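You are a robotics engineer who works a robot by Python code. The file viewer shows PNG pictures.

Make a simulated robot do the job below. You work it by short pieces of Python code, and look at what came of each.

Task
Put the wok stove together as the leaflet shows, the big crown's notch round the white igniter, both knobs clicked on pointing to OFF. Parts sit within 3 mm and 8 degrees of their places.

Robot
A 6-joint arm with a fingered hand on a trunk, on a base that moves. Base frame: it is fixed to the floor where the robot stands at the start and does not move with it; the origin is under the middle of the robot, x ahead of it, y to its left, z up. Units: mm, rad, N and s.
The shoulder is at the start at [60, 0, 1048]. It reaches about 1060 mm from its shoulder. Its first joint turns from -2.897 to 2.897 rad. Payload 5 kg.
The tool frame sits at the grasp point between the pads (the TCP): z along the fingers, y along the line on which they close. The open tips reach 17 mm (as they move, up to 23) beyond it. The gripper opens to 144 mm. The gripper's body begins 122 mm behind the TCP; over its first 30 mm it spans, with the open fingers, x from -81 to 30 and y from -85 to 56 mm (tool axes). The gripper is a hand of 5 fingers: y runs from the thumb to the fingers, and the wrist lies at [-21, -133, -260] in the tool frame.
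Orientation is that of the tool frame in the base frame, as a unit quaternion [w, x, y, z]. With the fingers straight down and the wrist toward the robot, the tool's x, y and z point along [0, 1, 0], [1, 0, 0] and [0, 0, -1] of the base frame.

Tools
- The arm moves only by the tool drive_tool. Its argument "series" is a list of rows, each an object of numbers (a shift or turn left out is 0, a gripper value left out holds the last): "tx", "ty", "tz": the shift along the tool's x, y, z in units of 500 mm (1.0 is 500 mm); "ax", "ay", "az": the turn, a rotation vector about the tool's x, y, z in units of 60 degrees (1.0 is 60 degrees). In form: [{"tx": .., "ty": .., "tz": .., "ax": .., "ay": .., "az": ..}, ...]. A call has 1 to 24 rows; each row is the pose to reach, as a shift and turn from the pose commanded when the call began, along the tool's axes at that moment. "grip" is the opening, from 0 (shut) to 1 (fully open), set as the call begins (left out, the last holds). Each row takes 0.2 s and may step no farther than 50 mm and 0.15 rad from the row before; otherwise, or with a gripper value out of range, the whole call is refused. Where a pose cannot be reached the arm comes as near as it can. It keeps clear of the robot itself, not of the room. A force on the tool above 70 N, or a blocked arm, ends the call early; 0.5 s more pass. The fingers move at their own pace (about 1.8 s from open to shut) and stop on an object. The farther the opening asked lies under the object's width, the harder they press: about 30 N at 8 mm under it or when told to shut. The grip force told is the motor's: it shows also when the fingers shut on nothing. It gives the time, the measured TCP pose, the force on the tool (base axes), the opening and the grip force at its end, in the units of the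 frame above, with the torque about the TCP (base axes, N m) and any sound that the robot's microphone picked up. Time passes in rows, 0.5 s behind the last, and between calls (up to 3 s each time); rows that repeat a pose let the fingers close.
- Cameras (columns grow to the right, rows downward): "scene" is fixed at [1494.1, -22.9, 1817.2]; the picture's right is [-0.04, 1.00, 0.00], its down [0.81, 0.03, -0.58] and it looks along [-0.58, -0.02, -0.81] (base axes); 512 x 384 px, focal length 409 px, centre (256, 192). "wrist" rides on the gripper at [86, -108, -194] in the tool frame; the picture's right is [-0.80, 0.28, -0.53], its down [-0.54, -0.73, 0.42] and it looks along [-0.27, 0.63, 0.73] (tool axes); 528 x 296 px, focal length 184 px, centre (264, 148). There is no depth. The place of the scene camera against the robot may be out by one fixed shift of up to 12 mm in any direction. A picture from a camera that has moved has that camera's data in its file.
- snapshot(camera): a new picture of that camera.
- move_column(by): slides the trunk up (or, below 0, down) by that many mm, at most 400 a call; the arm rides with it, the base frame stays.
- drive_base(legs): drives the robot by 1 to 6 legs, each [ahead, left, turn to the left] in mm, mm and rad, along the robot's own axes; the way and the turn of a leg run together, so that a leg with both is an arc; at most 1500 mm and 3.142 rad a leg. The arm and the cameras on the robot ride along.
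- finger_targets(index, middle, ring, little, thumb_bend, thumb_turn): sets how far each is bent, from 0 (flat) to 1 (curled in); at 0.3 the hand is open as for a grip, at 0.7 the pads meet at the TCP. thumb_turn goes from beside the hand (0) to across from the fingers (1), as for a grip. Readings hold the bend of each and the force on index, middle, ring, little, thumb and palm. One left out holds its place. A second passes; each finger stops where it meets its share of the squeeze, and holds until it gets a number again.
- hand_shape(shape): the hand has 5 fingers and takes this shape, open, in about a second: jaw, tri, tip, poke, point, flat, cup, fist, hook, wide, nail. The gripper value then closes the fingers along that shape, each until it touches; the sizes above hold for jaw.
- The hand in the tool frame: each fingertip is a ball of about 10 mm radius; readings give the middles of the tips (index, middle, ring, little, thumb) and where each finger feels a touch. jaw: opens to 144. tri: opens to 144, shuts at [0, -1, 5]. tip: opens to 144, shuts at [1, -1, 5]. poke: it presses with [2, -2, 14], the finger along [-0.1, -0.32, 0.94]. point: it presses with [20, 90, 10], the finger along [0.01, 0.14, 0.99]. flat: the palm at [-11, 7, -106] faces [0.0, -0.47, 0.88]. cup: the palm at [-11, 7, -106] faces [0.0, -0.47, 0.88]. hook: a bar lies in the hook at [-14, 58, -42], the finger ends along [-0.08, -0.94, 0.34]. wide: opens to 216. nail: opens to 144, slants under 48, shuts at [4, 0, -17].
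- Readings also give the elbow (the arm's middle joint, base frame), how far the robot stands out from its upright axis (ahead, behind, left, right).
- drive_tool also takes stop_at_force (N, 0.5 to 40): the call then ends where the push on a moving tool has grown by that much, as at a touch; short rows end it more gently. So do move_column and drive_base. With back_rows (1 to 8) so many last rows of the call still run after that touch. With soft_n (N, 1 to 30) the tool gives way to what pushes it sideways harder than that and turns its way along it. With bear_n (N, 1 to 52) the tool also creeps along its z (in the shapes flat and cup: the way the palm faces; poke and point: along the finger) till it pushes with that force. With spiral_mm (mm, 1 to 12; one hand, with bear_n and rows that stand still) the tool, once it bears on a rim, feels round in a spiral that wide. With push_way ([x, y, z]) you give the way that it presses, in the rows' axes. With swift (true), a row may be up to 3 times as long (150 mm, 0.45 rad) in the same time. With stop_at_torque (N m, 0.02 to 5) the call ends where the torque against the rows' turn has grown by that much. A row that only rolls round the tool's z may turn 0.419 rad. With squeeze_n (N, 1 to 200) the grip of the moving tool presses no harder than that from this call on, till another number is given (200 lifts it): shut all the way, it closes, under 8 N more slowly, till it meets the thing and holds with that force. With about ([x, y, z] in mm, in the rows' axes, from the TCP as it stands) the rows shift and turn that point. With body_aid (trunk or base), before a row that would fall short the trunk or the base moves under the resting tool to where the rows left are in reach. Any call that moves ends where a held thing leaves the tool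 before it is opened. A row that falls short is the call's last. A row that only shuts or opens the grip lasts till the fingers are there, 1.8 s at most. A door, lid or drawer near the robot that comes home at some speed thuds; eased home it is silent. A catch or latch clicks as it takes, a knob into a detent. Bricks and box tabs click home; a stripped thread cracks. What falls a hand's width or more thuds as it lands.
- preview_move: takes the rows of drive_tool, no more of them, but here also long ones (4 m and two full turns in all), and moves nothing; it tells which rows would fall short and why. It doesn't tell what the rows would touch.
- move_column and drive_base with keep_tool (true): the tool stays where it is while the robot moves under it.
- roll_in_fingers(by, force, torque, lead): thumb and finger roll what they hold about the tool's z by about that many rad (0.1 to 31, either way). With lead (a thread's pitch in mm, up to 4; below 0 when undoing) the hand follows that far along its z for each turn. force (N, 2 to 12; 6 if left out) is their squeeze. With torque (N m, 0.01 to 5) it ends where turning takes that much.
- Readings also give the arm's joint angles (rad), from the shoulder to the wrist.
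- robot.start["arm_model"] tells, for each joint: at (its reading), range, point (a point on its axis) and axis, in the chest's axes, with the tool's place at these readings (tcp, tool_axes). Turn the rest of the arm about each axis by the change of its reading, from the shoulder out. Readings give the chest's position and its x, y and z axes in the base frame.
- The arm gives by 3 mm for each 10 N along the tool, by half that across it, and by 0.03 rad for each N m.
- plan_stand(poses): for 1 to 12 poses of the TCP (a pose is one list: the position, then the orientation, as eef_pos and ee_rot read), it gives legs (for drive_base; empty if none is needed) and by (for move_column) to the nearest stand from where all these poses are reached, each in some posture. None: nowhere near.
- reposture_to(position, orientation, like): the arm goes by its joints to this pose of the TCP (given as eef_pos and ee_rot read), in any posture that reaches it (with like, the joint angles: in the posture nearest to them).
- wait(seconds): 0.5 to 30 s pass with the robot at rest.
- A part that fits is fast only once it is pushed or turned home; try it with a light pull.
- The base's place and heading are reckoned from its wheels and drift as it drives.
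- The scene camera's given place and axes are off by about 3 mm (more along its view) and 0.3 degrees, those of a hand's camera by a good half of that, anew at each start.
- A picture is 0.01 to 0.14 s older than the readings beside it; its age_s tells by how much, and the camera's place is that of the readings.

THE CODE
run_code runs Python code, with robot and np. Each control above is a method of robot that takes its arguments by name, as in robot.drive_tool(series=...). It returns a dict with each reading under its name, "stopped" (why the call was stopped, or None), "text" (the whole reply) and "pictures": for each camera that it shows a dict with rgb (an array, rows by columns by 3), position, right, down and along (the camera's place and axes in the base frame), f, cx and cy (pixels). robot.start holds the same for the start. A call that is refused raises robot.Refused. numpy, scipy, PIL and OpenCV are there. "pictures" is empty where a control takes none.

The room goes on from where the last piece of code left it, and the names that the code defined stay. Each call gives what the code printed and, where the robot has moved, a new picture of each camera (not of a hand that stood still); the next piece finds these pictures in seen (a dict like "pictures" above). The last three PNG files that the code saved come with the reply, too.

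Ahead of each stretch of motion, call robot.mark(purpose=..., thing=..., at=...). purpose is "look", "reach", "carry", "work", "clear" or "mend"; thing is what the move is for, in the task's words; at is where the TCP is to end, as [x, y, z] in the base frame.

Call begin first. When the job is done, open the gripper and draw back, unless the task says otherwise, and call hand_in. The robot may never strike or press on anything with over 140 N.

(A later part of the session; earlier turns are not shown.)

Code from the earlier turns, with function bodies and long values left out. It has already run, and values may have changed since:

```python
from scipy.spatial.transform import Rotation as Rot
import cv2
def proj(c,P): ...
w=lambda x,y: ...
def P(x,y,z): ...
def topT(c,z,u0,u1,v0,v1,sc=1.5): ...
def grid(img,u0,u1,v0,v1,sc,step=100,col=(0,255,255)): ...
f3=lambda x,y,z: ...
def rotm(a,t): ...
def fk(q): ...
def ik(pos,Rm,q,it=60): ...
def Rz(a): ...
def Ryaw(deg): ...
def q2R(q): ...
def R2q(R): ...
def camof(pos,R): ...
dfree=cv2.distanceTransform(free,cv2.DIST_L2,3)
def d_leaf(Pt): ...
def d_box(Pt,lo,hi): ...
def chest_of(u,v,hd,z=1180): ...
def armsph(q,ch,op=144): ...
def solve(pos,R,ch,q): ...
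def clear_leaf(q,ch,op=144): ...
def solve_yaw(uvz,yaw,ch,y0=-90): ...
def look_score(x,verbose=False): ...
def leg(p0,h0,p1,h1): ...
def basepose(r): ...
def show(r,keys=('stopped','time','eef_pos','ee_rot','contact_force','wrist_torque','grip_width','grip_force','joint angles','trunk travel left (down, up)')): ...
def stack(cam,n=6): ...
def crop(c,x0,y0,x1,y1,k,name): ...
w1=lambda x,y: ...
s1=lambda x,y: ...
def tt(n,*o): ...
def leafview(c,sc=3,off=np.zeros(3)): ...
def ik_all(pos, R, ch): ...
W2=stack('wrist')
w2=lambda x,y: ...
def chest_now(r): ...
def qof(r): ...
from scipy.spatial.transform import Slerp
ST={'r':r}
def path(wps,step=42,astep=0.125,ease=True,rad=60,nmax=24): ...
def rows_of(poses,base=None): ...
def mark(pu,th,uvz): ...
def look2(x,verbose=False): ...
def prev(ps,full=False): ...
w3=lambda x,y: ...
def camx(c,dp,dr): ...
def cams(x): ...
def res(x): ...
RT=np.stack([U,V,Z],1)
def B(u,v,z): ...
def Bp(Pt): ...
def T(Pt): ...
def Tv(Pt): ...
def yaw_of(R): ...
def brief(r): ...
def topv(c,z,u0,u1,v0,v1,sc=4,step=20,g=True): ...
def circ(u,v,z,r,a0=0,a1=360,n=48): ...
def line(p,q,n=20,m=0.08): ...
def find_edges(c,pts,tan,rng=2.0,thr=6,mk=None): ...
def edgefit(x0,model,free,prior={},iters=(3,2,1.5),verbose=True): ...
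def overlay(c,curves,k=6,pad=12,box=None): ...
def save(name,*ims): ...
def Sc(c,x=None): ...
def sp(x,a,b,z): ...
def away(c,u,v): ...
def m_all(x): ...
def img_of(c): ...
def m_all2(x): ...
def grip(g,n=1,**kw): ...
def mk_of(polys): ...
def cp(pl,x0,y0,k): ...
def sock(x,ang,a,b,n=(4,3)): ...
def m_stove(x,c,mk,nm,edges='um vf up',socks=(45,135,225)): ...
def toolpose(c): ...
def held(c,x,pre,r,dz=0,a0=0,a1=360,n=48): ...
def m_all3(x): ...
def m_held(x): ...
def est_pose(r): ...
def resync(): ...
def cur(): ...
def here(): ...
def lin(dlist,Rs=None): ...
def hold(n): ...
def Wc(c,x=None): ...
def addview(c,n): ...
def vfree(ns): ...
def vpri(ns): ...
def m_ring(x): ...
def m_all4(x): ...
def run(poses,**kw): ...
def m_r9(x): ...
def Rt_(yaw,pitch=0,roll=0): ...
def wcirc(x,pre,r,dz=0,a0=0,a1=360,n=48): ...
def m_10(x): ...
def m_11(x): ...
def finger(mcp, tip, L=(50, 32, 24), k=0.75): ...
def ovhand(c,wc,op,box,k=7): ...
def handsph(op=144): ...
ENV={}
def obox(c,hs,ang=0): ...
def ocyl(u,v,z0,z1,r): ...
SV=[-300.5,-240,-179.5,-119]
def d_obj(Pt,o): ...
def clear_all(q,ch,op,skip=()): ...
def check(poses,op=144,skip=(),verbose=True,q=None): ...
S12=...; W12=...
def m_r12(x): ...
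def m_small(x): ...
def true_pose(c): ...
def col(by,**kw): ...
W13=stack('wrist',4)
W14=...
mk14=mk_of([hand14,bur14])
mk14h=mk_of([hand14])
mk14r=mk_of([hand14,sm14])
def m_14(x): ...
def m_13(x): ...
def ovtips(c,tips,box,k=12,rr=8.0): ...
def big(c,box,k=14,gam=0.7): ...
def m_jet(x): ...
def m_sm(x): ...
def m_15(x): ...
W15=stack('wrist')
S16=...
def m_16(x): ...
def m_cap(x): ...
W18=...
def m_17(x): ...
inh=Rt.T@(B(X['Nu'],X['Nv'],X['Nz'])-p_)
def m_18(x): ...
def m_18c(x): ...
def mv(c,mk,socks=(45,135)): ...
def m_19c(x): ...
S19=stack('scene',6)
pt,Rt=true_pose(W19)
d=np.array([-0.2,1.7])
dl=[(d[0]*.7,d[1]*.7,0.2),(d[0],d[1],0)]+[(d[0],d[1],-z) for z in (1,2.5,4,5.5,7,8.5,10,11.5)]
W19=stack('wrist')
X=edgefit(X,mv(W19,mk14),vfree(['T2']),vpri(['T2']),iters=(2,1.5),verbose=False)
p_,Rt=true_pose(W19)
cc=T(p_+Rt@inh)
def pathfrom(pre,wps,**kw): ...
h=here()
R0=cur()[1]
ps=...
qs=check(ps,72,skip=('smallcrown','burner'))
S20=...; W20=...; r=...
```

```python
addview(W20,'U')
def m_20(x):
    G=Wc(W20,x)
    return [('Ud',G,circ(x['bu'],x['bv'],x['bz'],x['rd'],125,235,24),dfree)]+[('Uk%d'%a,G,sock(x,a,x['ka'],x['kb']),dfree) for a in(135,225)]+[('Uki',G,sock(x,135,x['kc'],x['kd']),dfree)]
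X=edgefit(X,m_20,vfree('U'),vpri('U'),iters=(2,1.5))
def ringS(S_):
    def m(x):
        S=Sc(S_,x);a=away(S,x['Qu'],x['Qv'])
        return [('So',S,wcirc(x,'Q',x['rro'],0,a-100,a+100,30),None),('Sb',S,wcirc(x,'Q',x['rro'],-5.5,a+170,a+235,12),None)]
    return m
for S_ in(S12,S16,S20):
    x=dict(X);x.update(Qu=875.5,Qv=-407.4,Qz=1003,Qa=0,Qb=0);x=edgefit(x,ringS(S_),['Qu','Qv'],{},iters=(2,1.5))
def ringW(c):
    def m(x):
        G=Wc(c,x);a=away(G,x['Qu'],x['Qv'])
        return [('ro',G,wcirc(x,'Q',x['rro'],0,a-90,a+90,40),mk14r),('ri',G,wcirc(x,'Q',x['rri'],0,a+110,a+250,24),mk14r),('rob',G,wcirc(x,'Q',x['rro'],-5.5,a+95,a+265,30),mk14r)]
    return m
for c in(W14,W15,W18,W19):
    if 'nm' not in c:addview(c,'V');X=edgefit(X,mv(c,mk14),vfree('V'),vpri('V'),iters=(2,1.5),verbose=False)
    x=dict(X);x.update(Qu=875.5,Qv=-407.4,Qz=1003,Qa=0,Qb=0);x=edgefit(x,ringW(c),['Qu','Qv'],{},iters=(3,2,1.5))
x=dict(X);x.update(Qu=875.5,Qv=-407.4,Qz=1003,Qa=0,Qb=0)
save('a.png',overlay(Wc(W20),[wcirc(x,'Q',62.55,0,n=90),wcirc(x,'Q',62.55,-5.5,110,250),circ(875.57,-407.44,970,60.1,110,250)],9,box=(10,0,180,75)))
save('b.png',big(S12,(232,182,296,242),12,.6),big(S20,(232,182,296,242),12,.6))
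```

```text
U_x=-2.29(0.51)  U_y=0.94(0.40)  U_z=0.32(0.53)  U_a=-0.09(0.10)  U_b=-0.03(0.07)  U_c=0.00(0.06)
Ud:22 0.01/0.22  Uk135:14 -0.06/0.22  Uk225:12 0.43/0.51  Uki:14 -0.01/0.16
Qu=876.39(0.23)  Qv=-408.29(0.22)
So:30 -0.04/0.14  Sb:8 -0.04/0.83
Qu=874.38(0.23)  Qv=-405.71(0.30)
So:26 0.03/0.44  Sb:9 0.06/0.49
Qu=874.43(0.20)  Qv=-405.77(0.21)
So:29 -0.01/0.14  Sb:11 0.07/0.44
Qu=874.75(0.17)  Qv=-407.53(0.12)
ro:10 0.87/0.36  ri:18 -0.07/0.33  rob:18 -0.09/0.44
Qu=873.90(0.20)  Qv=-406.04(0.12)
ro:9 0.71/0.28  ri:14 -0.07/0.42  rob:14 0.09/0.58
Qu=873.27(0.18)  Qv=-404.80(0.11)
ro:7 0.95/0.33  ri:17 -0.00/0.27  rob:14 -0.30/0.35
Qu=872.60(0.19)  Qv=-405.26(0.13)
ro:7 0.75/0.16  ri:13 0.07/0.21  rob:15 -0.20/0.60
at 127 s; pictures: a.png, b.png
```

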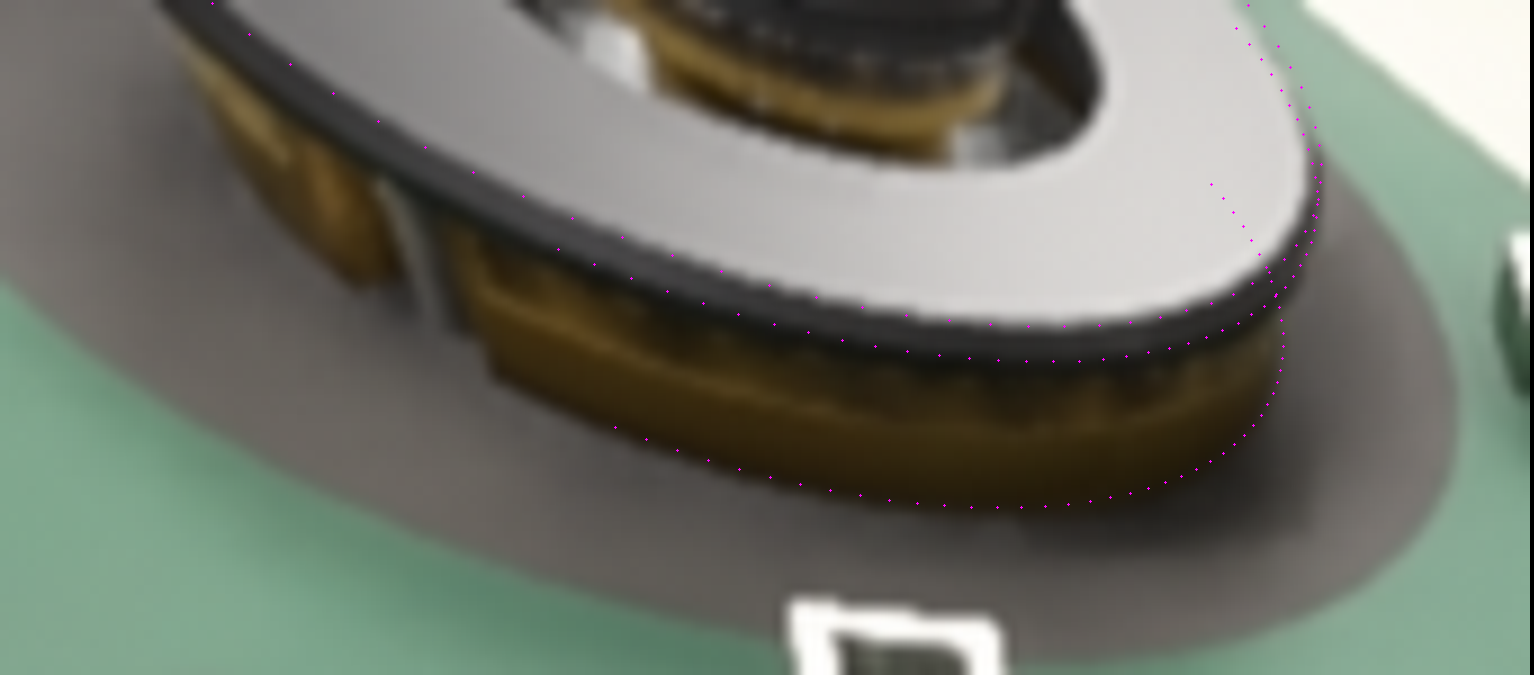

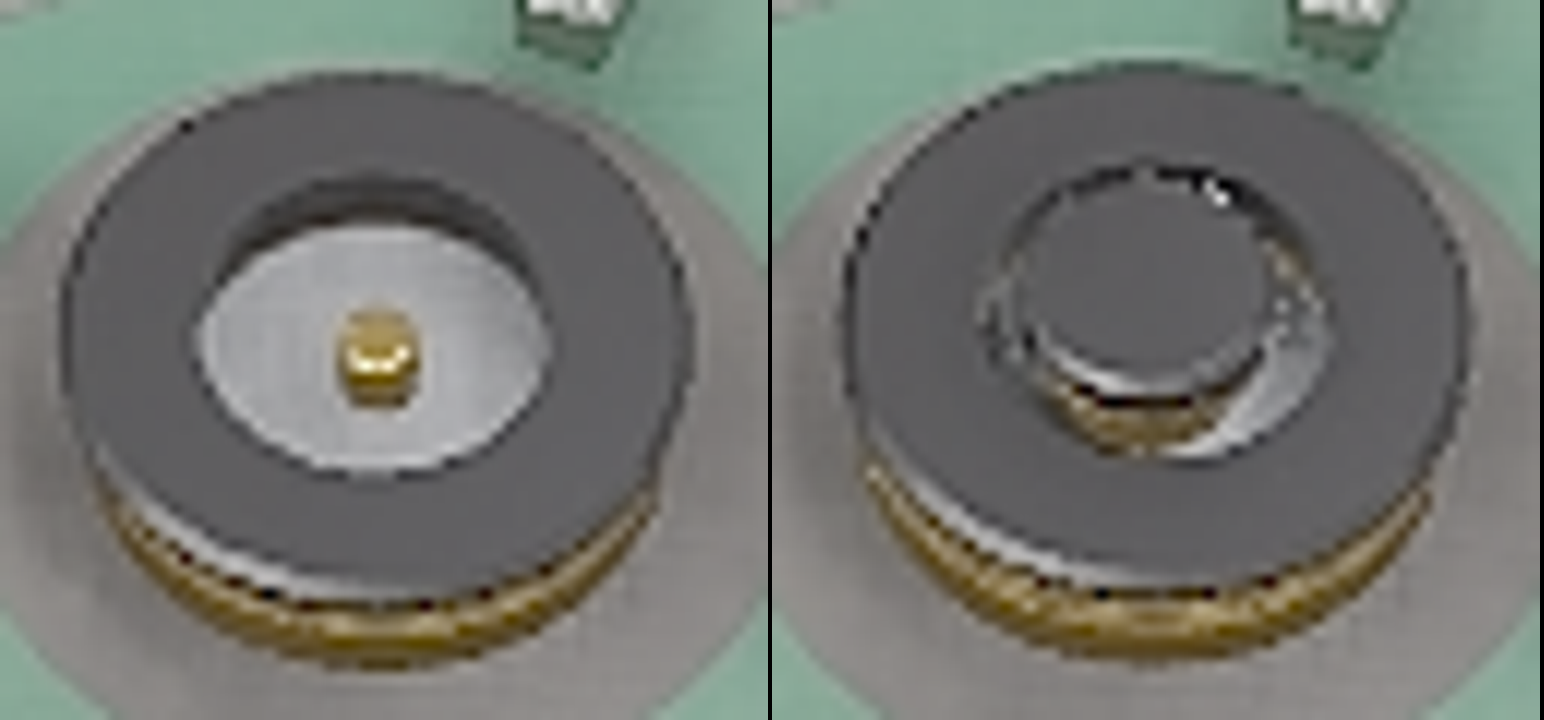

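```python
X.update(sL=79.5,sw=5.9,sdrop=2.5,stt=9,str=18,spw=24,sH=66,scr=22)
def supP(x,pre):
    R=Rz(np.radians(x[pre+'t']))@Rot.from_euler('xy',[x[pre+'a'],x[pre+'b']],degrees=True).as_matrix()
    return np.array([x[pre+'u'],x[pre+'v'],x[pre+'z']]),R   # origin: top of post, mid of post
def sup_edges(x,pre,c,zmin=-100,bottom=False,n=1.0):
    o,R=supP(x,pre);w=x['sw'];hp=x['spw']/2;xt=x['sL']-hp;H=x['sH']
    prof=[(-hp,0),(x['scr']-hp,0),(xt,-x['sdrop']),(xt,-x['sdrop']-x['stt']),(hp,-x['str']),(hp,max(-H,zmin)),(-hp,max(-H,zmin))]
    cam=R.T@(T(c['position'])-o);sy=1 if cam[1]>0 else -1;out=[]
    N=len(prof);fr=[]
    for i in range(N):
        a,b=np.array(prof[i]),np.array(prof[(i+1)%N]);d=b-a;nr=np.array([-d[1],d[0]]);fr.append(nr@(cam[[0,2]]-(a+b)/2)>0)
    f3=lambda p,y:o+R@np.array([p[0],y,p[1]])
    for i in range(N):
        a,b=prof[i],prof[(i+1)%N];L=np.hypot(b[0]-a[0],b[1]-a[1]);k=max(2,int(n*(6,14,2,12,6,6,10)[i]))
        if i==5 and not bottom:continue
        out.append(('e%dn'%i,line(f3(a,sy*w),f3(b,sy*w),k,.18)))
        if fr[i] and i not in(4,):out.append(('e%df'%i,line(f3(a,-sy*w),f3(b,-sy*w),k,.18)))
    for i in(0,2,3,5,6):
        if i in(5,6) and not bottom:continue
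        if (fr[i] or fr[i-1]):out.append(('v%d'%i,line(f3(prof[i],-w),f3(prof[i],w),3,.28)))
    return out
SUPN=['s0','s1','s2','s3']
for i,n in enumerate(SUPN):X.update({n+'u':580.5,n+'v':SV[i],n+'z':970.3,n+'t':0,n+'a':0,n+'b':0})
mkopen=mk_of([cp([(930,340),(1000,230),(1100,115),(1280,20),(2400,600),(2400,1180),(1440,1180),(1440,720),(1190,895),(1120,920),(1020,890),(900,880),(840,840),(820,760),(870,690),(1030,690),(1060,580),(1180,370),(1090,430),(1020,430),(960,390)],100,100,6)])
_FIX={}
def sup_model(key,x,pre,c,**kw):
    # keep the list of edges fixed over one fit
    E=dict(sup_edges(x,pre,c,**kw))
    if key not in _FIX:_FIX[key]=list(E)
    last=_FIX.setdefault((key,'last'),{});last.update(E)
    return [(k,last[k]) for k in _FIX[key]]
def m_sups(x):
    L=[]
    for c,ids,mk in((W20,(0,1),mkopen),(W12,(0,1,2,3),dfree),(W13,(1,2,3),mkopen),(W2,(0,1,2,3),dfree)):
        G=Wc(c,x)
        for i in ids:
            L+=[(c['nm']+str(i)+k,G,cv,mk) for k,cv in sup_model((c['nm'],i),x,SUPN[i],G,zmin=-46,n=0.7)]
    return L
fs=['sL','sw','sdrop','stt','str','spw']+[n+k for n in SUPN for k in'uvztab']+vfree('UKM')
ps_=dict(vpri('KM'));ps_.update({'U_'+k:(X['U_'+k],0.5 if k in'xyz' else .07) for k in'xyzabc'});ps_.update({n+k:(0,0.7) for n in SUPN for k in'tab'});ps_.update({n+'z':(970.3,0.7) for n in SUPN})
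X=edgefit(X,m_sups,fs,ps_,iters=(2,1.5,1.2),verbose=False)
print({k:round(float(X[k]),2) for k in fs})
M=m_sups(X)
save('a.png',overlay(Wc(W20),[m[2] for m in M if m[0][0]=='U'],9),overlay(Wc(W13),[m[2] for m in M if m[0][0]=='M'],7))
print(T(true_pose(W20)[0]),yaw_of(true_pose(W20)[1]))
```

```text
{'sL': 78.26, 'sw': 5.64, 'sdrop': 0.7, 'stt': 8.94, 'str': 21.47, 'spw': 26.4, 's0u': 582.21, 's0v': -300.19, 's0z': 970.3, 's0t': -0.44, 's0a': 0.05, 's0b': 4.11, 's1u': 582.21, 's1v': -240.04, 's1z': 970.19, 's1t': -0.03, 's1a': 0.47, 's1b': 3.22, 's2u': 582.5, 's2v': -179.68, 's2z': 970.51, 's2t': 0.25, 's2a': 0.22, 's2b': 2.7, 's3u': 582.62, 's3v': -119.74, 's3z': 970.36, 's3t': 0.06, 's3a': 0.7, 's3b': 2.7, 'U_x': -2.31, 'U_y': 0.79, 'U_z': 0.32, 'U_a': -0.11, 'U_b': -0.04, 'U_c': 0.02, 'K_x': -1.37, 'K_y': -0.09, 'K_z': -0.93, 'K_a': 0.04, 'K_b': 0.01, 'K_c': -0.06, 'M_x': -0.92, 'M_y': -0.38, 'M_z': 0.21, 'M_a': -0.02, 'M_b': 0.08, 'M_c': -0.03}
[ 584.282 -299.414 1004.027] -89.66534865718069
at 127 s; pictures: a.png
```

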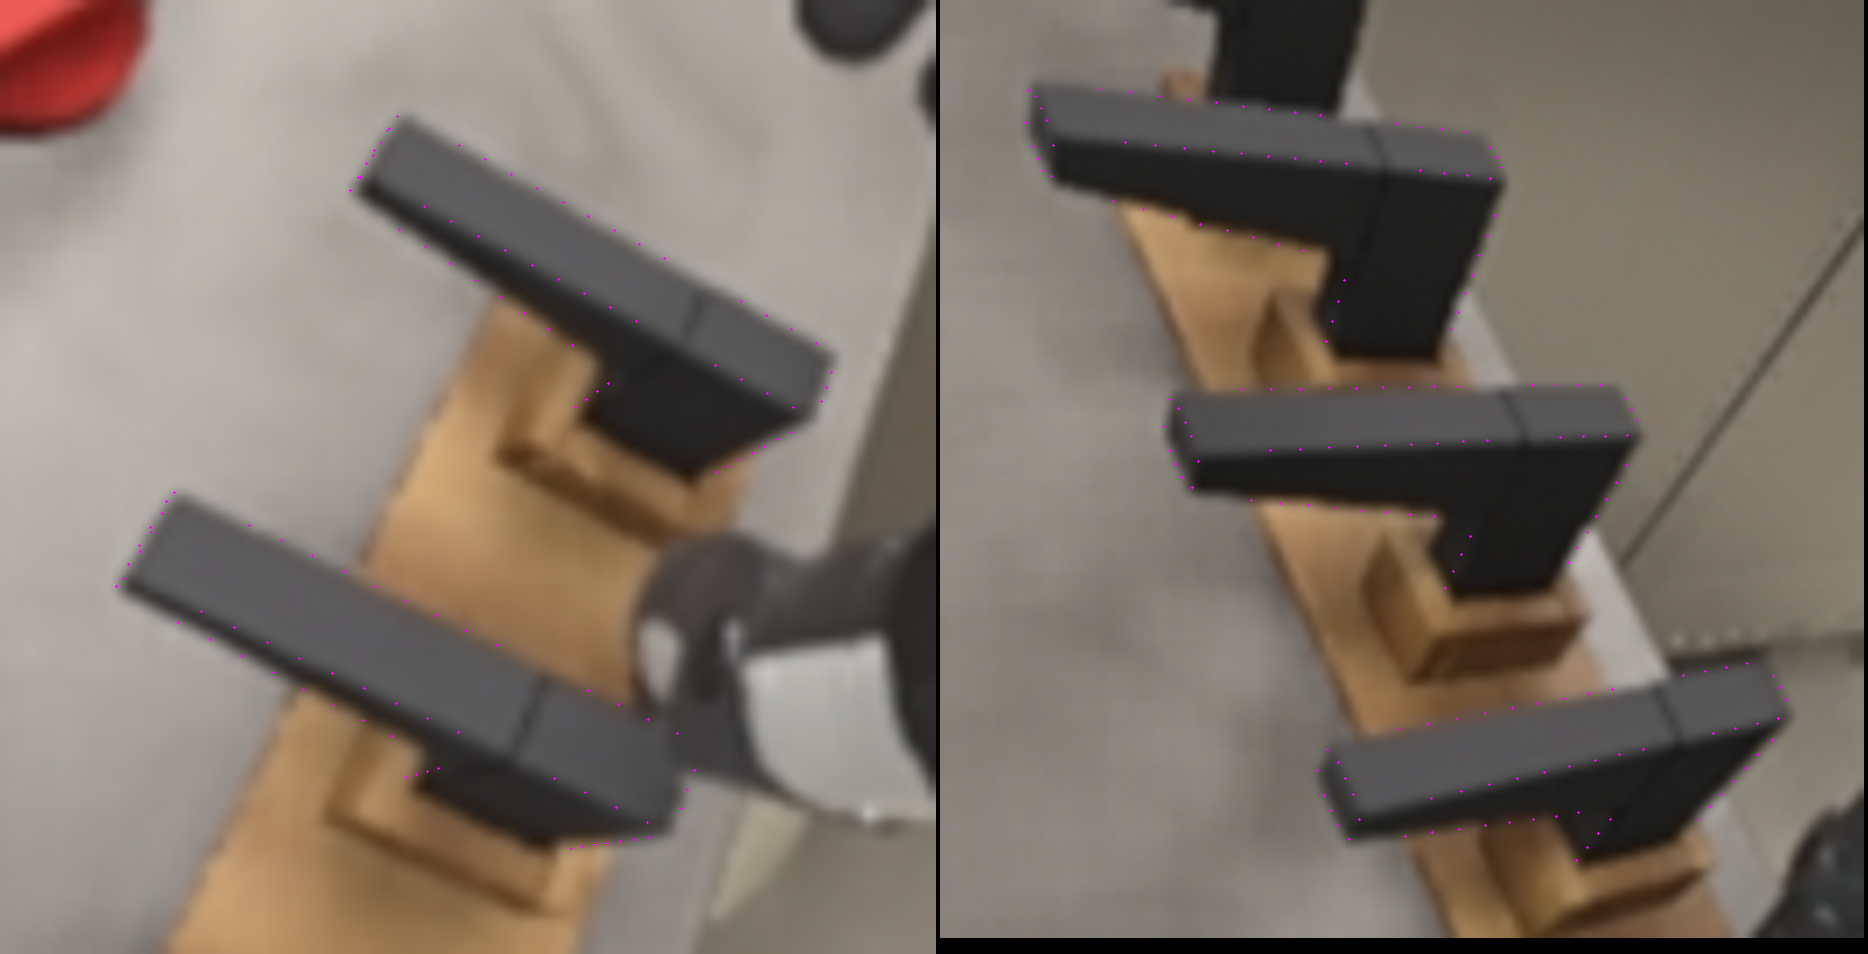

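```python
def sup_edges(x,pre,c,zmin=-100,bottom=False,n=1.0):
    o,R=supP(x,pre);w=x['sw'];hp=x['spw']/2;xt=x['sL']-hp;H=x['sH']
    prof=[(-hp,0),(hp,0),(xt,-x['sdrop']),(xt,-x['sdrop']-x['stt']),(hp,-x['str']),(hp,max(-H,zmin)),(-hp,max(-H,zmin))]
    cam=R.T@(T(c['position'])-o);sy=1 if cam[1]>0 else -1;out=[]
    N=len(prof);fr=[]
    for i in range(N):
        a,b=np.array(prof[i]),np.array(prof[(i+1)%N]);d=b-a;nr=np.array([-d[1],d[0]]);fr.append(nr@(cam[[0,2]]-(a+b)/2)>0)
    f3=lambda p,y:o+R@np.array([p[0],y,p[1]])
    for i in range(N):
        a,b=np.array(prof[i],float),np.array(prof[(i+1)%N],float);k=max(2,int(n*(6,14,2,12,6,6,10)[i]))
        if i==5 and not bottom:continue
        if i==4:a=a+(b-a)*min(0.65,16/abs(b[1]-a[1]))
        if i==3:b=a+(b-a)*0.8
        if i in(0,1) or not fr[i]: out.append(('e%dn'%i,line(f3(a,sy*w),f3(b,sy*w),k,.18)))
        if fr[i]:out.append(('e%df'%i,line(f3(a,-sy*w),f3(b,-sy*w),k,.18)))
    for i in(0,2,3,5,6):
        if i in(5,6) and not bottom:continue
        if fr[i]!=fr[i-1]:out.append(('v%d'%i,line(f3(prof[i],-w),f3(prof[i],w),3,.28)))
    return out
_FIX.clear();X.update(spw=22,sdrop=0)
for n in SUPN:X[n+'u']=580
fs=['sL','sw','stt','str','spw']+[n+k for n in SUPN for k in'uvztab']+vfree('UKM')
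ps_.update({n+'b':(3.5,1.5) for n in SUPN})
X=edgefit(X,m_sups,fs,ps_,iters=(2,1.5,1.2),verbose=False)
print({k:round(float(X[k]),2) for k in fs})
M=m_sups(X)
def crease(n):
    o,R=supP(X,n);return line(o+R@[X['spw']/2,-6,0],o+R@[X['spw']/2,6,0],5,0)
save('a.png',overlay(Wc(W20),[m[2] for m in M if m[0][0]=='U']+[crease('s0'),crease('s1')],9),overlay(Wc(W13),[m[2] for m in M if m[0][0]=='M']+[crease(n) for n in SUPN[1:]],7))
print(T(true_pose(W20)[0]),yaw_of(true_pose(W20)[1]))
```

```text
{'sL': 78.03, 'sw': 5.64, 'stt': 9.37, 'str': 21.56, 'spw': 24.73, 's0u': 581.46, 's0v': -300.13, 's0z': 970.27, 's0t': -0.17, 's0a': -0.04, 's0b': 4.02, 's1u': 581.58, 's1v': -240.0, 's1z': 970.3, 's1t': 0.08, 's1a': 0.29, 's1b': 3.56, 's2u': 581.85, 's2v': -179.75, 's2z': 970.47, 's2t': 0.2, 's2a': -0.04, 's2b': 3.31, 's3u': 581.98, 's3v': -119.76, 's3z': 970.39, 's3t': -0.05, 's3a': 0.62, 's3b': 3.62, 'U_x': -2.23, 'U_y': 0.82, 'U_z': 0.12, 'U_a': -0.11, 'U_b': -0.04, 'U_c': 0.01, 'K_x': -1.2, 'K_y': -0.04, 'K_z': -0.96, 'K_a': 0.03, 'K_b': 0.02, 'K_c': -0.06, 'M_x': -0.94, 'M_y': -0.28, 'M_z': 0.32, 'M_a': -0.02, 'M_b': 0.05, 'M_c': -0.02}
[ 584.367 -299.412 1003.831] -89.66914330216149
at 127 s; pictures: a.png
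```

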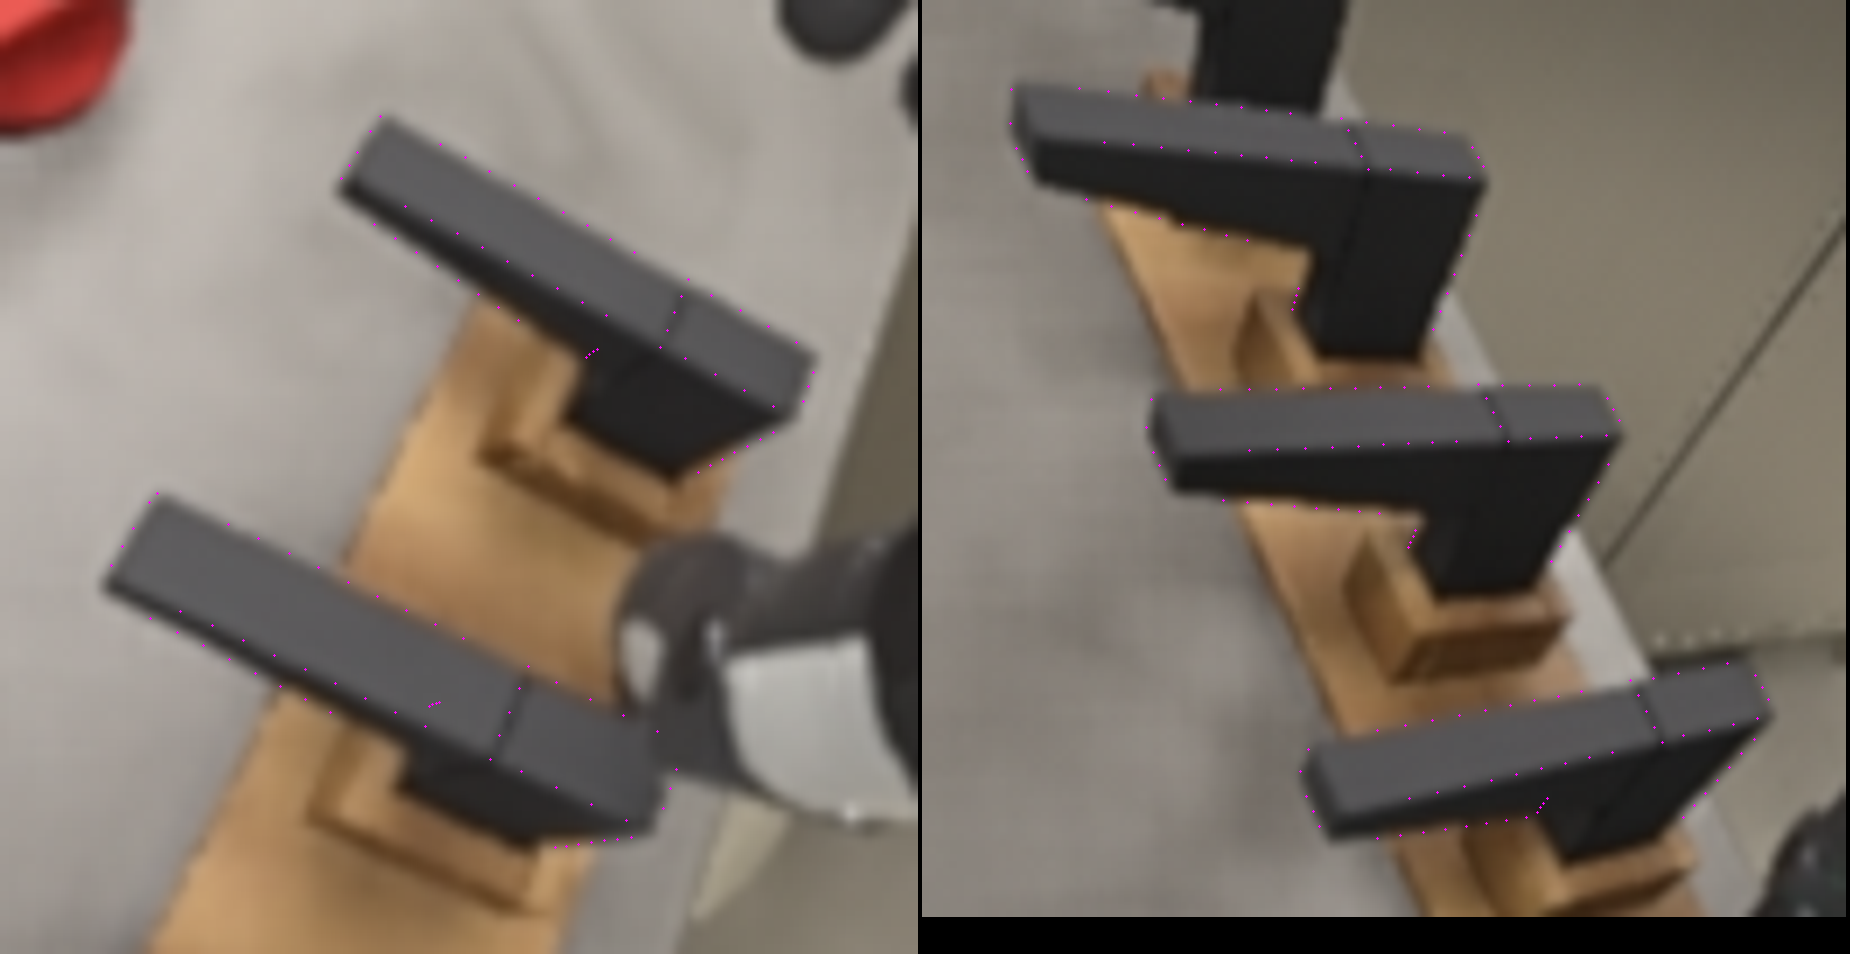

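```python
def go_sup(i,c,yaw=-90,tilt=3.6):
    n=SUPN[i];pt,Rt=true_pose(c);ST['cmd']=(pt,Rt)
    sg=1 if yaw==-90 else -1
    Rg=Rz(np.radians(X[n+'t']*0.5))@Rt_(yaw,0,-tilt*sg)
    g=np.array([X[n+'u']+5.3-1.0*sg,X[n+'v']-1.3*sg,967.2]);h=here()
    sl=Slerp([0,1],Rot.from_matrix([Rt,Rg]))
    ts=[(.35,.03),(.7,.1),(.95,.2),(1,.38),(1,.6),(1,.82),(1,.95),(1,1)]
    ps=[(B(*(h[:2]+(g[:2]-h[:2])*a),h[2]+(g[2]-h[2])*b),sl(a).as_matrix()) for a,b in ts]
    check(ps,lambda k:max(32,72-16*k),skip=('post%d'%i,'arm%d'%i))
    mark('reach','pan support',g)
    r=run(ps,grip=32/144);print(r['fingertips'],r['finger forces'])
    return r
r=go_sup(0,W20)
if not r['stopped'] and max(r['finger forces'])<1:
    r=grip(0.0,squeeze_n=20)
    W21=stack('wrist');crop(W21,170,110,320,250,8,'a.png')
```

```text
rows 8 clear ['post1 10@7', 'arm1 10@7', 'leaf 21@7', 'blk0 31@7'] max dq 0.04 err 0.0001 min q6 0.56 min q2 0.44 q end [ 0.75  0.48  1.81  0.78  0.56 -1.66]
t 128.7 stop None uvz [ 588.8 -303.7  967.9] yaw -90.0 z [-0.059  0.003 -0.998] F(uvz) [1.4 1.  0. ] M [ 0.01 -0.03  0.  ] w 31.9 gf 0.0 trunk [-585.0, 5.0]
  cmd [ 585.8 -301.4  967.2] cam-cmd [ 2.1 -0.6  0.7] [ 0.13 -0.21  0.02] read-cmd [ 3.1 -2.2  0.7]
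[[12.2, 26.3, 4.4], [-11.4, 26.7, 4.8], [-34.0, -9.9, -78.9], [-52.0, -11.4, -88.5], [0.3, -26.9, 4.4]] [0.0, 0.1, 0.0, 0.0, 0.0, 0.1]
t 130.2 stop None uvz [ 588.9 -303.6  967.8] yaw -90.0 z [-0.059  0.003 -0.998] F(uvz) [-1.3  0.7  0.5] M [0.01 0.   0.04] w 8.4 gf 20.1 trunk [-585.0, 5.0]
   ['mean force: [-0.14, 0.12, 0.19]', 'touch: [[11.1, 5.9, 4.5], [-12.5, 4.3, 5.3], -, -, [0.2, -6.4, 3.4]]']
  tips [[11.7, 12.9, 5.6], [-12.9, 13.4, 5.1], [-34.7, -10.9, -80.9], [-51.0, -11.0, -89.7], [0.8, -15.2, 3.2]] ff [6.1, 6.7, 0.0, 0.0, 13.2, 0.0]
at 130 s; pictures: scene, wrist, a.png
```

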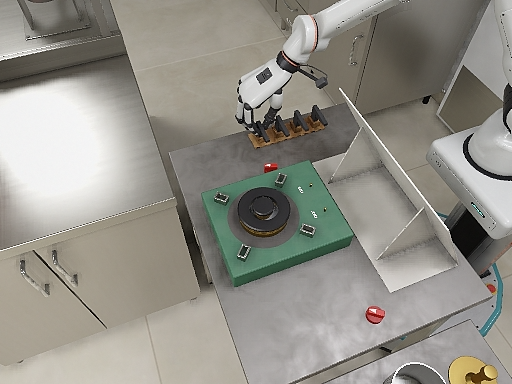

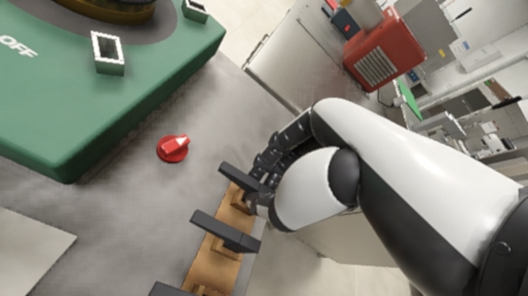

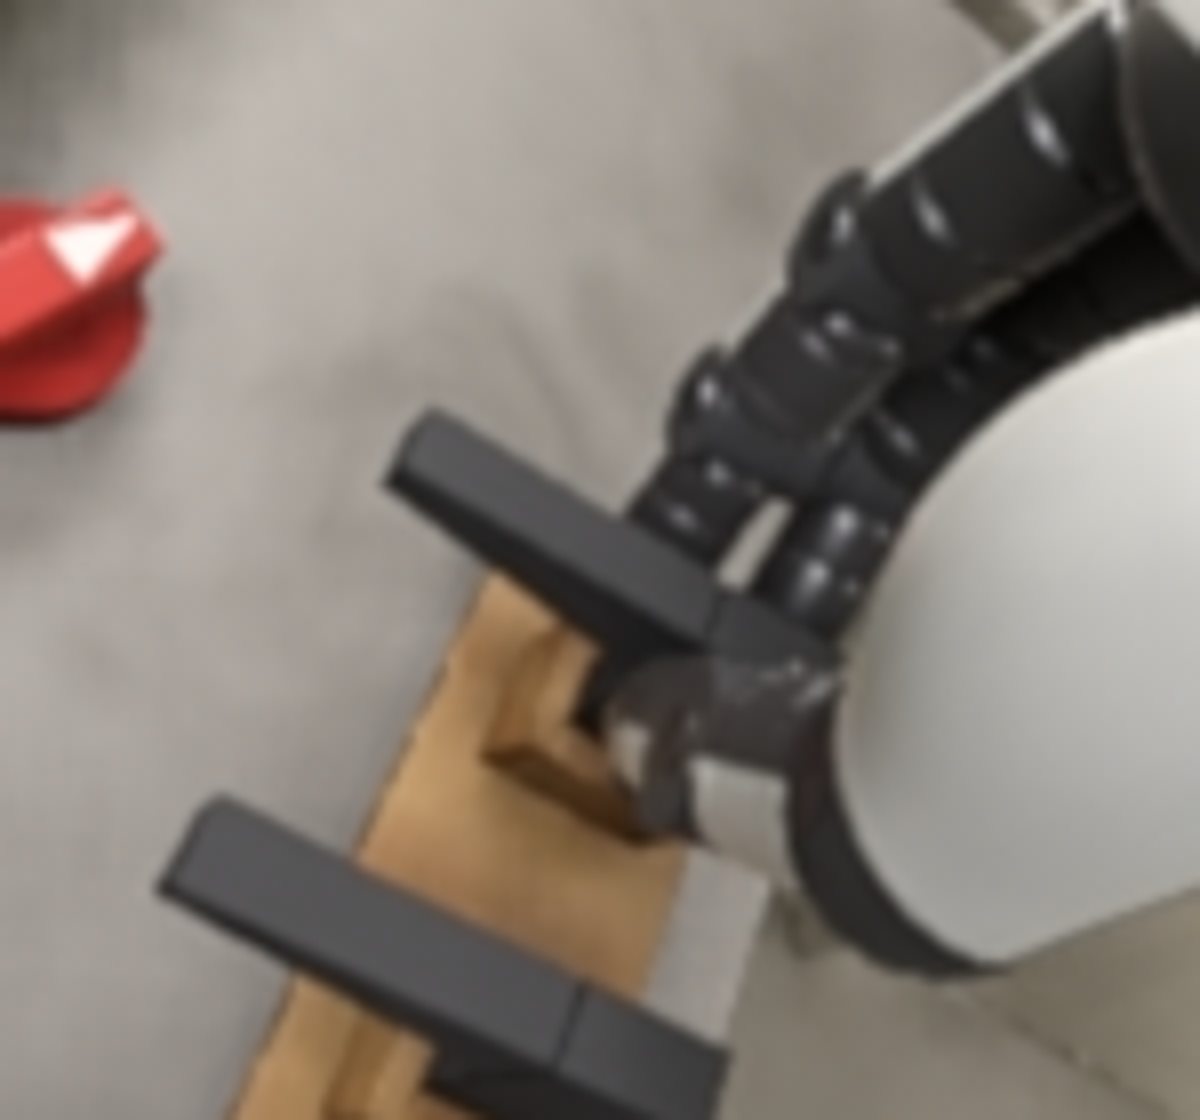

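```python
def sockpos(a): return sp(X,X['kr']*np.cos(np.radians(a)),X['kr']*np.sin(np.radians(a)),X['kz'])
def carry_sup(i,ang,yaw,vias,sg=1,xoff=6.0):
    h=here();R0=cur()[1];ENV.pop('post%d'%i,None);ENV.pop('arm%d'%i,None)
    Rg=Ryaw(yaw);s_=sockpos(ang);g=s_+Tv(Rg@np.array([xoff*sg,1.0,0]));g[2]=1057
    ps=pathfrom(lin([(0,0,z) for z in(3,9,17,27)]),[((h[0],h[1],1035),R0)]+vias+[((g[0],g[1],1072),Rg),(g,Rg)],step=38,rad=32)
    check(ps,12)
    # the carried post's foot
    ft=np.array([T(p_+R_@np.array([-xoff*sg,-1,57])) for p_,R_ in ps[4:]])
    print('foot clear',sorted([(round(float(d_obj(ft,o).min()-13),0),n) for n,o in ENV.items()])[:4])
    return ps,g
ps,g=carry_sup(0,225,-45,[((680,-390,1078),Ryaw(-68))])
if prev(ps):
    mark('carry','pan support',(g[0],g[1],1034))
    r=run(ps);print(r['fingertips'],r['finger forces'])
    W22=stack('wrist');S22=stack('scene',8)
    crop(W22,130,110,320,280,7,'a.png');crop(S22,190,130,310,250,9,'b.png')
```

```text
rows 15 clear ['post1 19@0', 'arm1 19@0', 'leaf 21@0', 'blk0 32@0'] max dq 0.1 err 0.0001 min q6 0.56 min q2 0.39 q end [ 0.38  0.76  1.11  0.32  1.27 -1.79]
foot clear [(1.0, 'sock225'), (18.0, 'stove'), (20.0, 'blk0'), (37.0, 'burner')]
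every row is in reach
t 133.6 stop None uvz [ 804.8 -482.9 1056.5] yaw -45.3 z [-0.007  0.003 -1.   ] F(uvz) [ 0.4 -0.1 -2.8] M [-0.02 -0.01  0.01] w 7.0 gf 20.1 trunk [-585.0, 5.0]
   ['touch: [[12.7, 5.5, 5.2], [-13.2, 5.0, 5.0], -, -, [0.3, -7.2, 3.7]]']
  cmd [ 800.4 -483.4 1057. ] cam-cmd [ 3.9  1.4 -0.1] [ 0.19  0.33 -0.17] read-cmd [ 4.4  0.5 -0.5]
[[12.5, 12.5, 5.9], [-12.2, 12.7, 5.1], [-34.8, -6.9, -93.2], [-51.0, -6.6, -99.9], [0.8, -15.2, 3.2]] [8.8, 8.6, 0.0, 0.1, 17.3, 0.1]
at 134 s; pictures: scene, wrist, a.png, b.png
```

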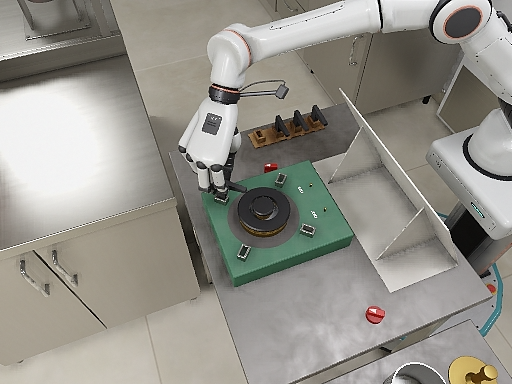

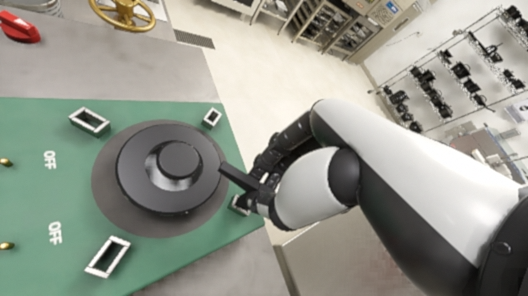

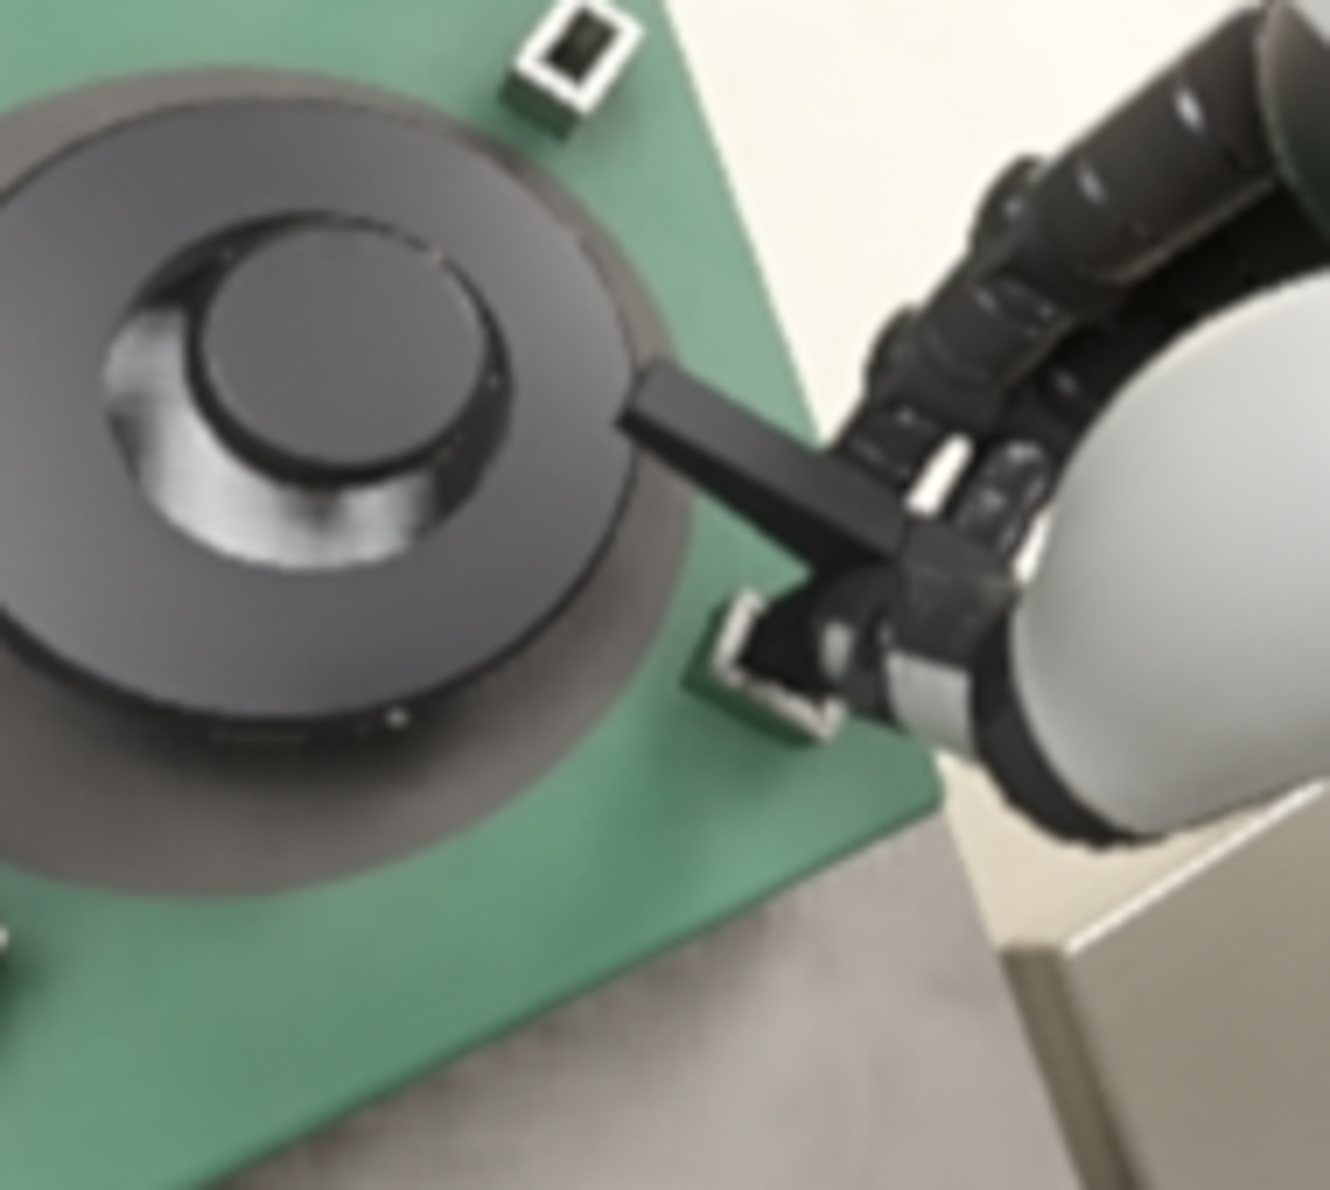

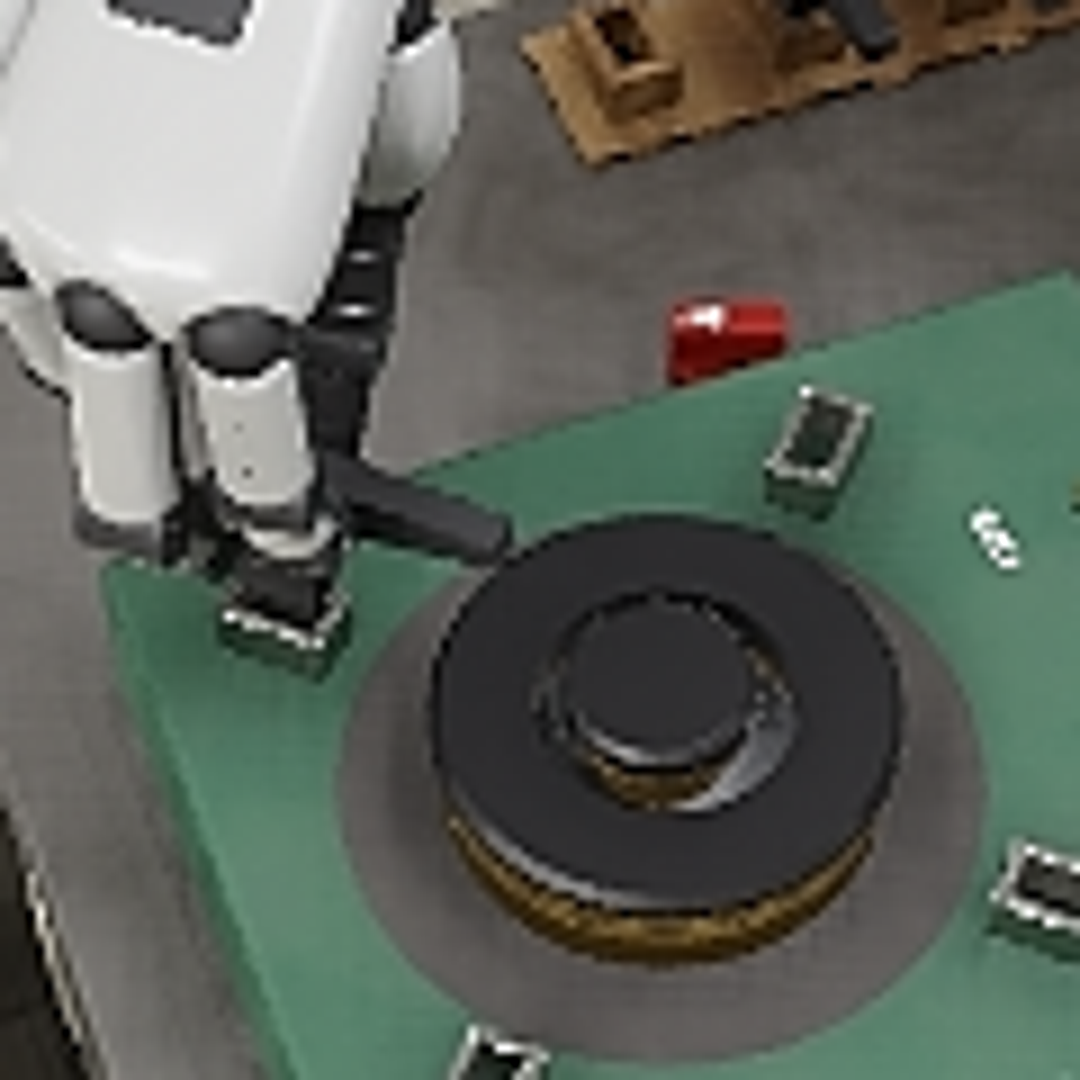

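```python
handC=cp([(815,455),(865,385),(880,320),(965,260),(1000,165),(1260,0),(1500,0),(2800,700),(2800,1310),(1330,1310),(1330,790),(1110,855),(1000,800),(965,755),(880,725),(825,700),(808,640),(825,595),(890,565),(905,575),(1010,575),(1000,560),(905,510)],130,110,7)
mkC=mk_of([handC])
supsil=cp([(610,420),(655,350),(1020,570),(840,710),(735,660),(800,575)],130,110,7)
def burner_mask(c):
    G=Wc(c);pts=np.vstack([circ(874.5,-406.3,z,r)[0] for z,r in((1003,64),(997,64),(970,61))]);uv=proj(G,Bp(pts))
    return cv2.convexHull(uv.astype(np.float32))[:,0]
def sup_mask(c,pre):
    o,R=supP(X,pre);G=Wc(c);out=[]
    for prof in([(-13,1),(67,1),(67,-10),(13,-22),(-13,-22)],[(-13,0),(13,0),(13,-66),(-13,-66)]):
        pts=np.array([o+R@[a,y,b] for a,b in prof for y in(-6.5,6.5)]);out.append(cv2.convexHull(proj(G,Bp(pts)).astype(np.float32))[:,0])
    return out
PLACED=[]
def view_fit(c,nm,extra=[],socks=(45,135,225,315),verbose=True):
    global X
    if c.get('nm')!=nm:addview(c,nm)
    mk=mk_of([handC,burner_mask(c)]+extra+[m for n in PLACED for m in sup_mask(c,n)])-1
    def m(x):
        G=Wc(c,x);L=[('disc',G,circ(x['bu'],x['bv'],x['bz'],x['rd'],n=90),mk)]
        for a in socks:L+=[('ko%d'%a,G,sock(x,a,x['ka'],x['kb']),mk+2),('ki%d'%a,G,sock(x,a,x['kc'],x['kd']),mk+2)]
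        return L
    X=edgefit(X,m,vfree([nm]),{nm+'_'+k:(0,1.2 if k in'xyz' else 0.12) for k in'xyzabc'},iters=(2.5,1.5,1.2),verbose=verbose)
    return m(X)
def set_sup_from_hand(pre,c,inh_p,inh_R):
    p_,Rt=true_pose(c);o=T(p_+Rt@inh_p);R=RT.T@Rt@inh_R
    t,b,a=Rot.from_matrix(R).as_euler('ZYX',degrees=True)
    X.update({pre+'u':o[0],pre+'v':o[1],pre+'z':o[2],pre+'t':t,pre+'a':a,pre+'b':b})
def inhand(pre,c):
    p_,Rt=true_pose(c);o,R=supP(X,pre);return Rt.T@(Bp(o)-p_),Rt.T@RT@R
addview(W21,'W')
def m_21(x):
    G=Wc(W21,x);L=[]
    for i,pre in((0,'h'),(1,'s1')):L+=[(pre+k,G,cv,mkC) for k,cv in sup_model(('W',i),x,pre,G,zmin=-46)]
    return L
for k in'uvztab':X['h'+k]=X['s0'+k]
HZ=X['hz'];X['hz_sup']=0
```

```text
at 134 s; pictures: none, as the robot has not moved
```

```python
X['hz']=981.2
def fit_in_holder(c,nm,i,nb):
    global X
    addview(c,nm);pre='g%d'%i
    for k in'uvztab':X[pre+k]=X[SUPN[i]+k]
    def m(x):
        G=Wc(c,x);L=[]
        for j,p_ in [(i,pre)]+[(j,SUPN[j]) for j in nb]:L+=[(p_+k,G,cv,mkC) for k,cv in sup_model((nm,j),x,p_,G,zmin=-46)]
        return L
    pr_={nm+'_'+k:(0,1.5 if k in'xyz' else 0.1) for k in'xyzabc'};pr_.update({pre+k:(X[pre+k],s) for k,s in zip('uvztab',(.6,.8,.3,1.5,1.5,1.0))})
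    X=edgefit(X,m,vfree([nm])+[pre+k for k in'uvztab'],pr_,iters=(3,2,1.3),verbose=False)
    ip,iR=inhand(pre,c);print('in holder',[round(float(X[pre+k]),2) for k in'uvztab'],'in hand',ip,np.degrees(Rot.from_matrix(iR@np.diag([1,-1,-1]) if iR[0,0]>0 else iR@np.diag([-1,1,-1])).as_rotvec()))
    return ip,iR,m(X)
ip,iR,M21=fit_in_holder(W21,'W',0,[1])
def foot(pre,x=None):
    x=x or X;o,R=supP(x,pre);return o+R@[0,0,-x['sH']]
addview(W22,'Y');set_sup_from_hand('g0',W22,ip,iR)
M22=view_fit(W22,'Y',sup_mask(W22,'g0'))
set_sup_from_hand('g0',W22,ip,iR);print([round(float(X['g0'+k]),2) for k in'uvztab'],'foot',foot('g0'),'socket',sockpos(225),'tcp',T(true_pose(W22)[0]))
def supcv(pre,G,bottom=True): return [cv for k,cv in sup_edges(X,pre,G,bottom=bottom)]
save('a.png',overlay(Wc(W22),supcv('g0',Wc(W22))+[m[2] for m in M22 if '225' in m[0]],14,pad=6),overlay(Sc(S22),supcv('g0',Sc(S22))+[sock(X,225,X['ka'],X['kb'])],16,pad=6))
save('b.png',overlay(Wc(W21),[m[2] for m in M21],9,pad=6))
```

```text
in holder [581.59, -301.54, 970.29, -0.16, 0.91, 4.14] in hand [-5.719 -0.853 -3.448] [ 0.944 -0.724  0.11 ]
Y_x=-0.65(0.46)  Y_y=-0.64(0.41)  Y_z=0.94(0.27)  Y_a=0.08(0.08)  Y_b=-0.05(0.10)  Y_c=-0.00(0.03)
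disc:59 0.00/0.14  ko45:14 0.04/0.11  ki45:14 -0.04/0.09  ko135:14 0.01/0.15  ki135:14 -0.00/0.10  ko225:7 0.12/0.20  ki225:4 0.16/0.28  ko315:11 -0.14/0.16  ki315:14 0.19/0.20
[798.78, -485.73, 1061.25, 44.73, 1.3, 0.73] foot [ 797.124 -485.257  995.271] socket [ 795.401 -486.897  986.223] tcp [ 803.42  -482.288 1057.794]
at 134 s; pictures: a.png, b.png
```

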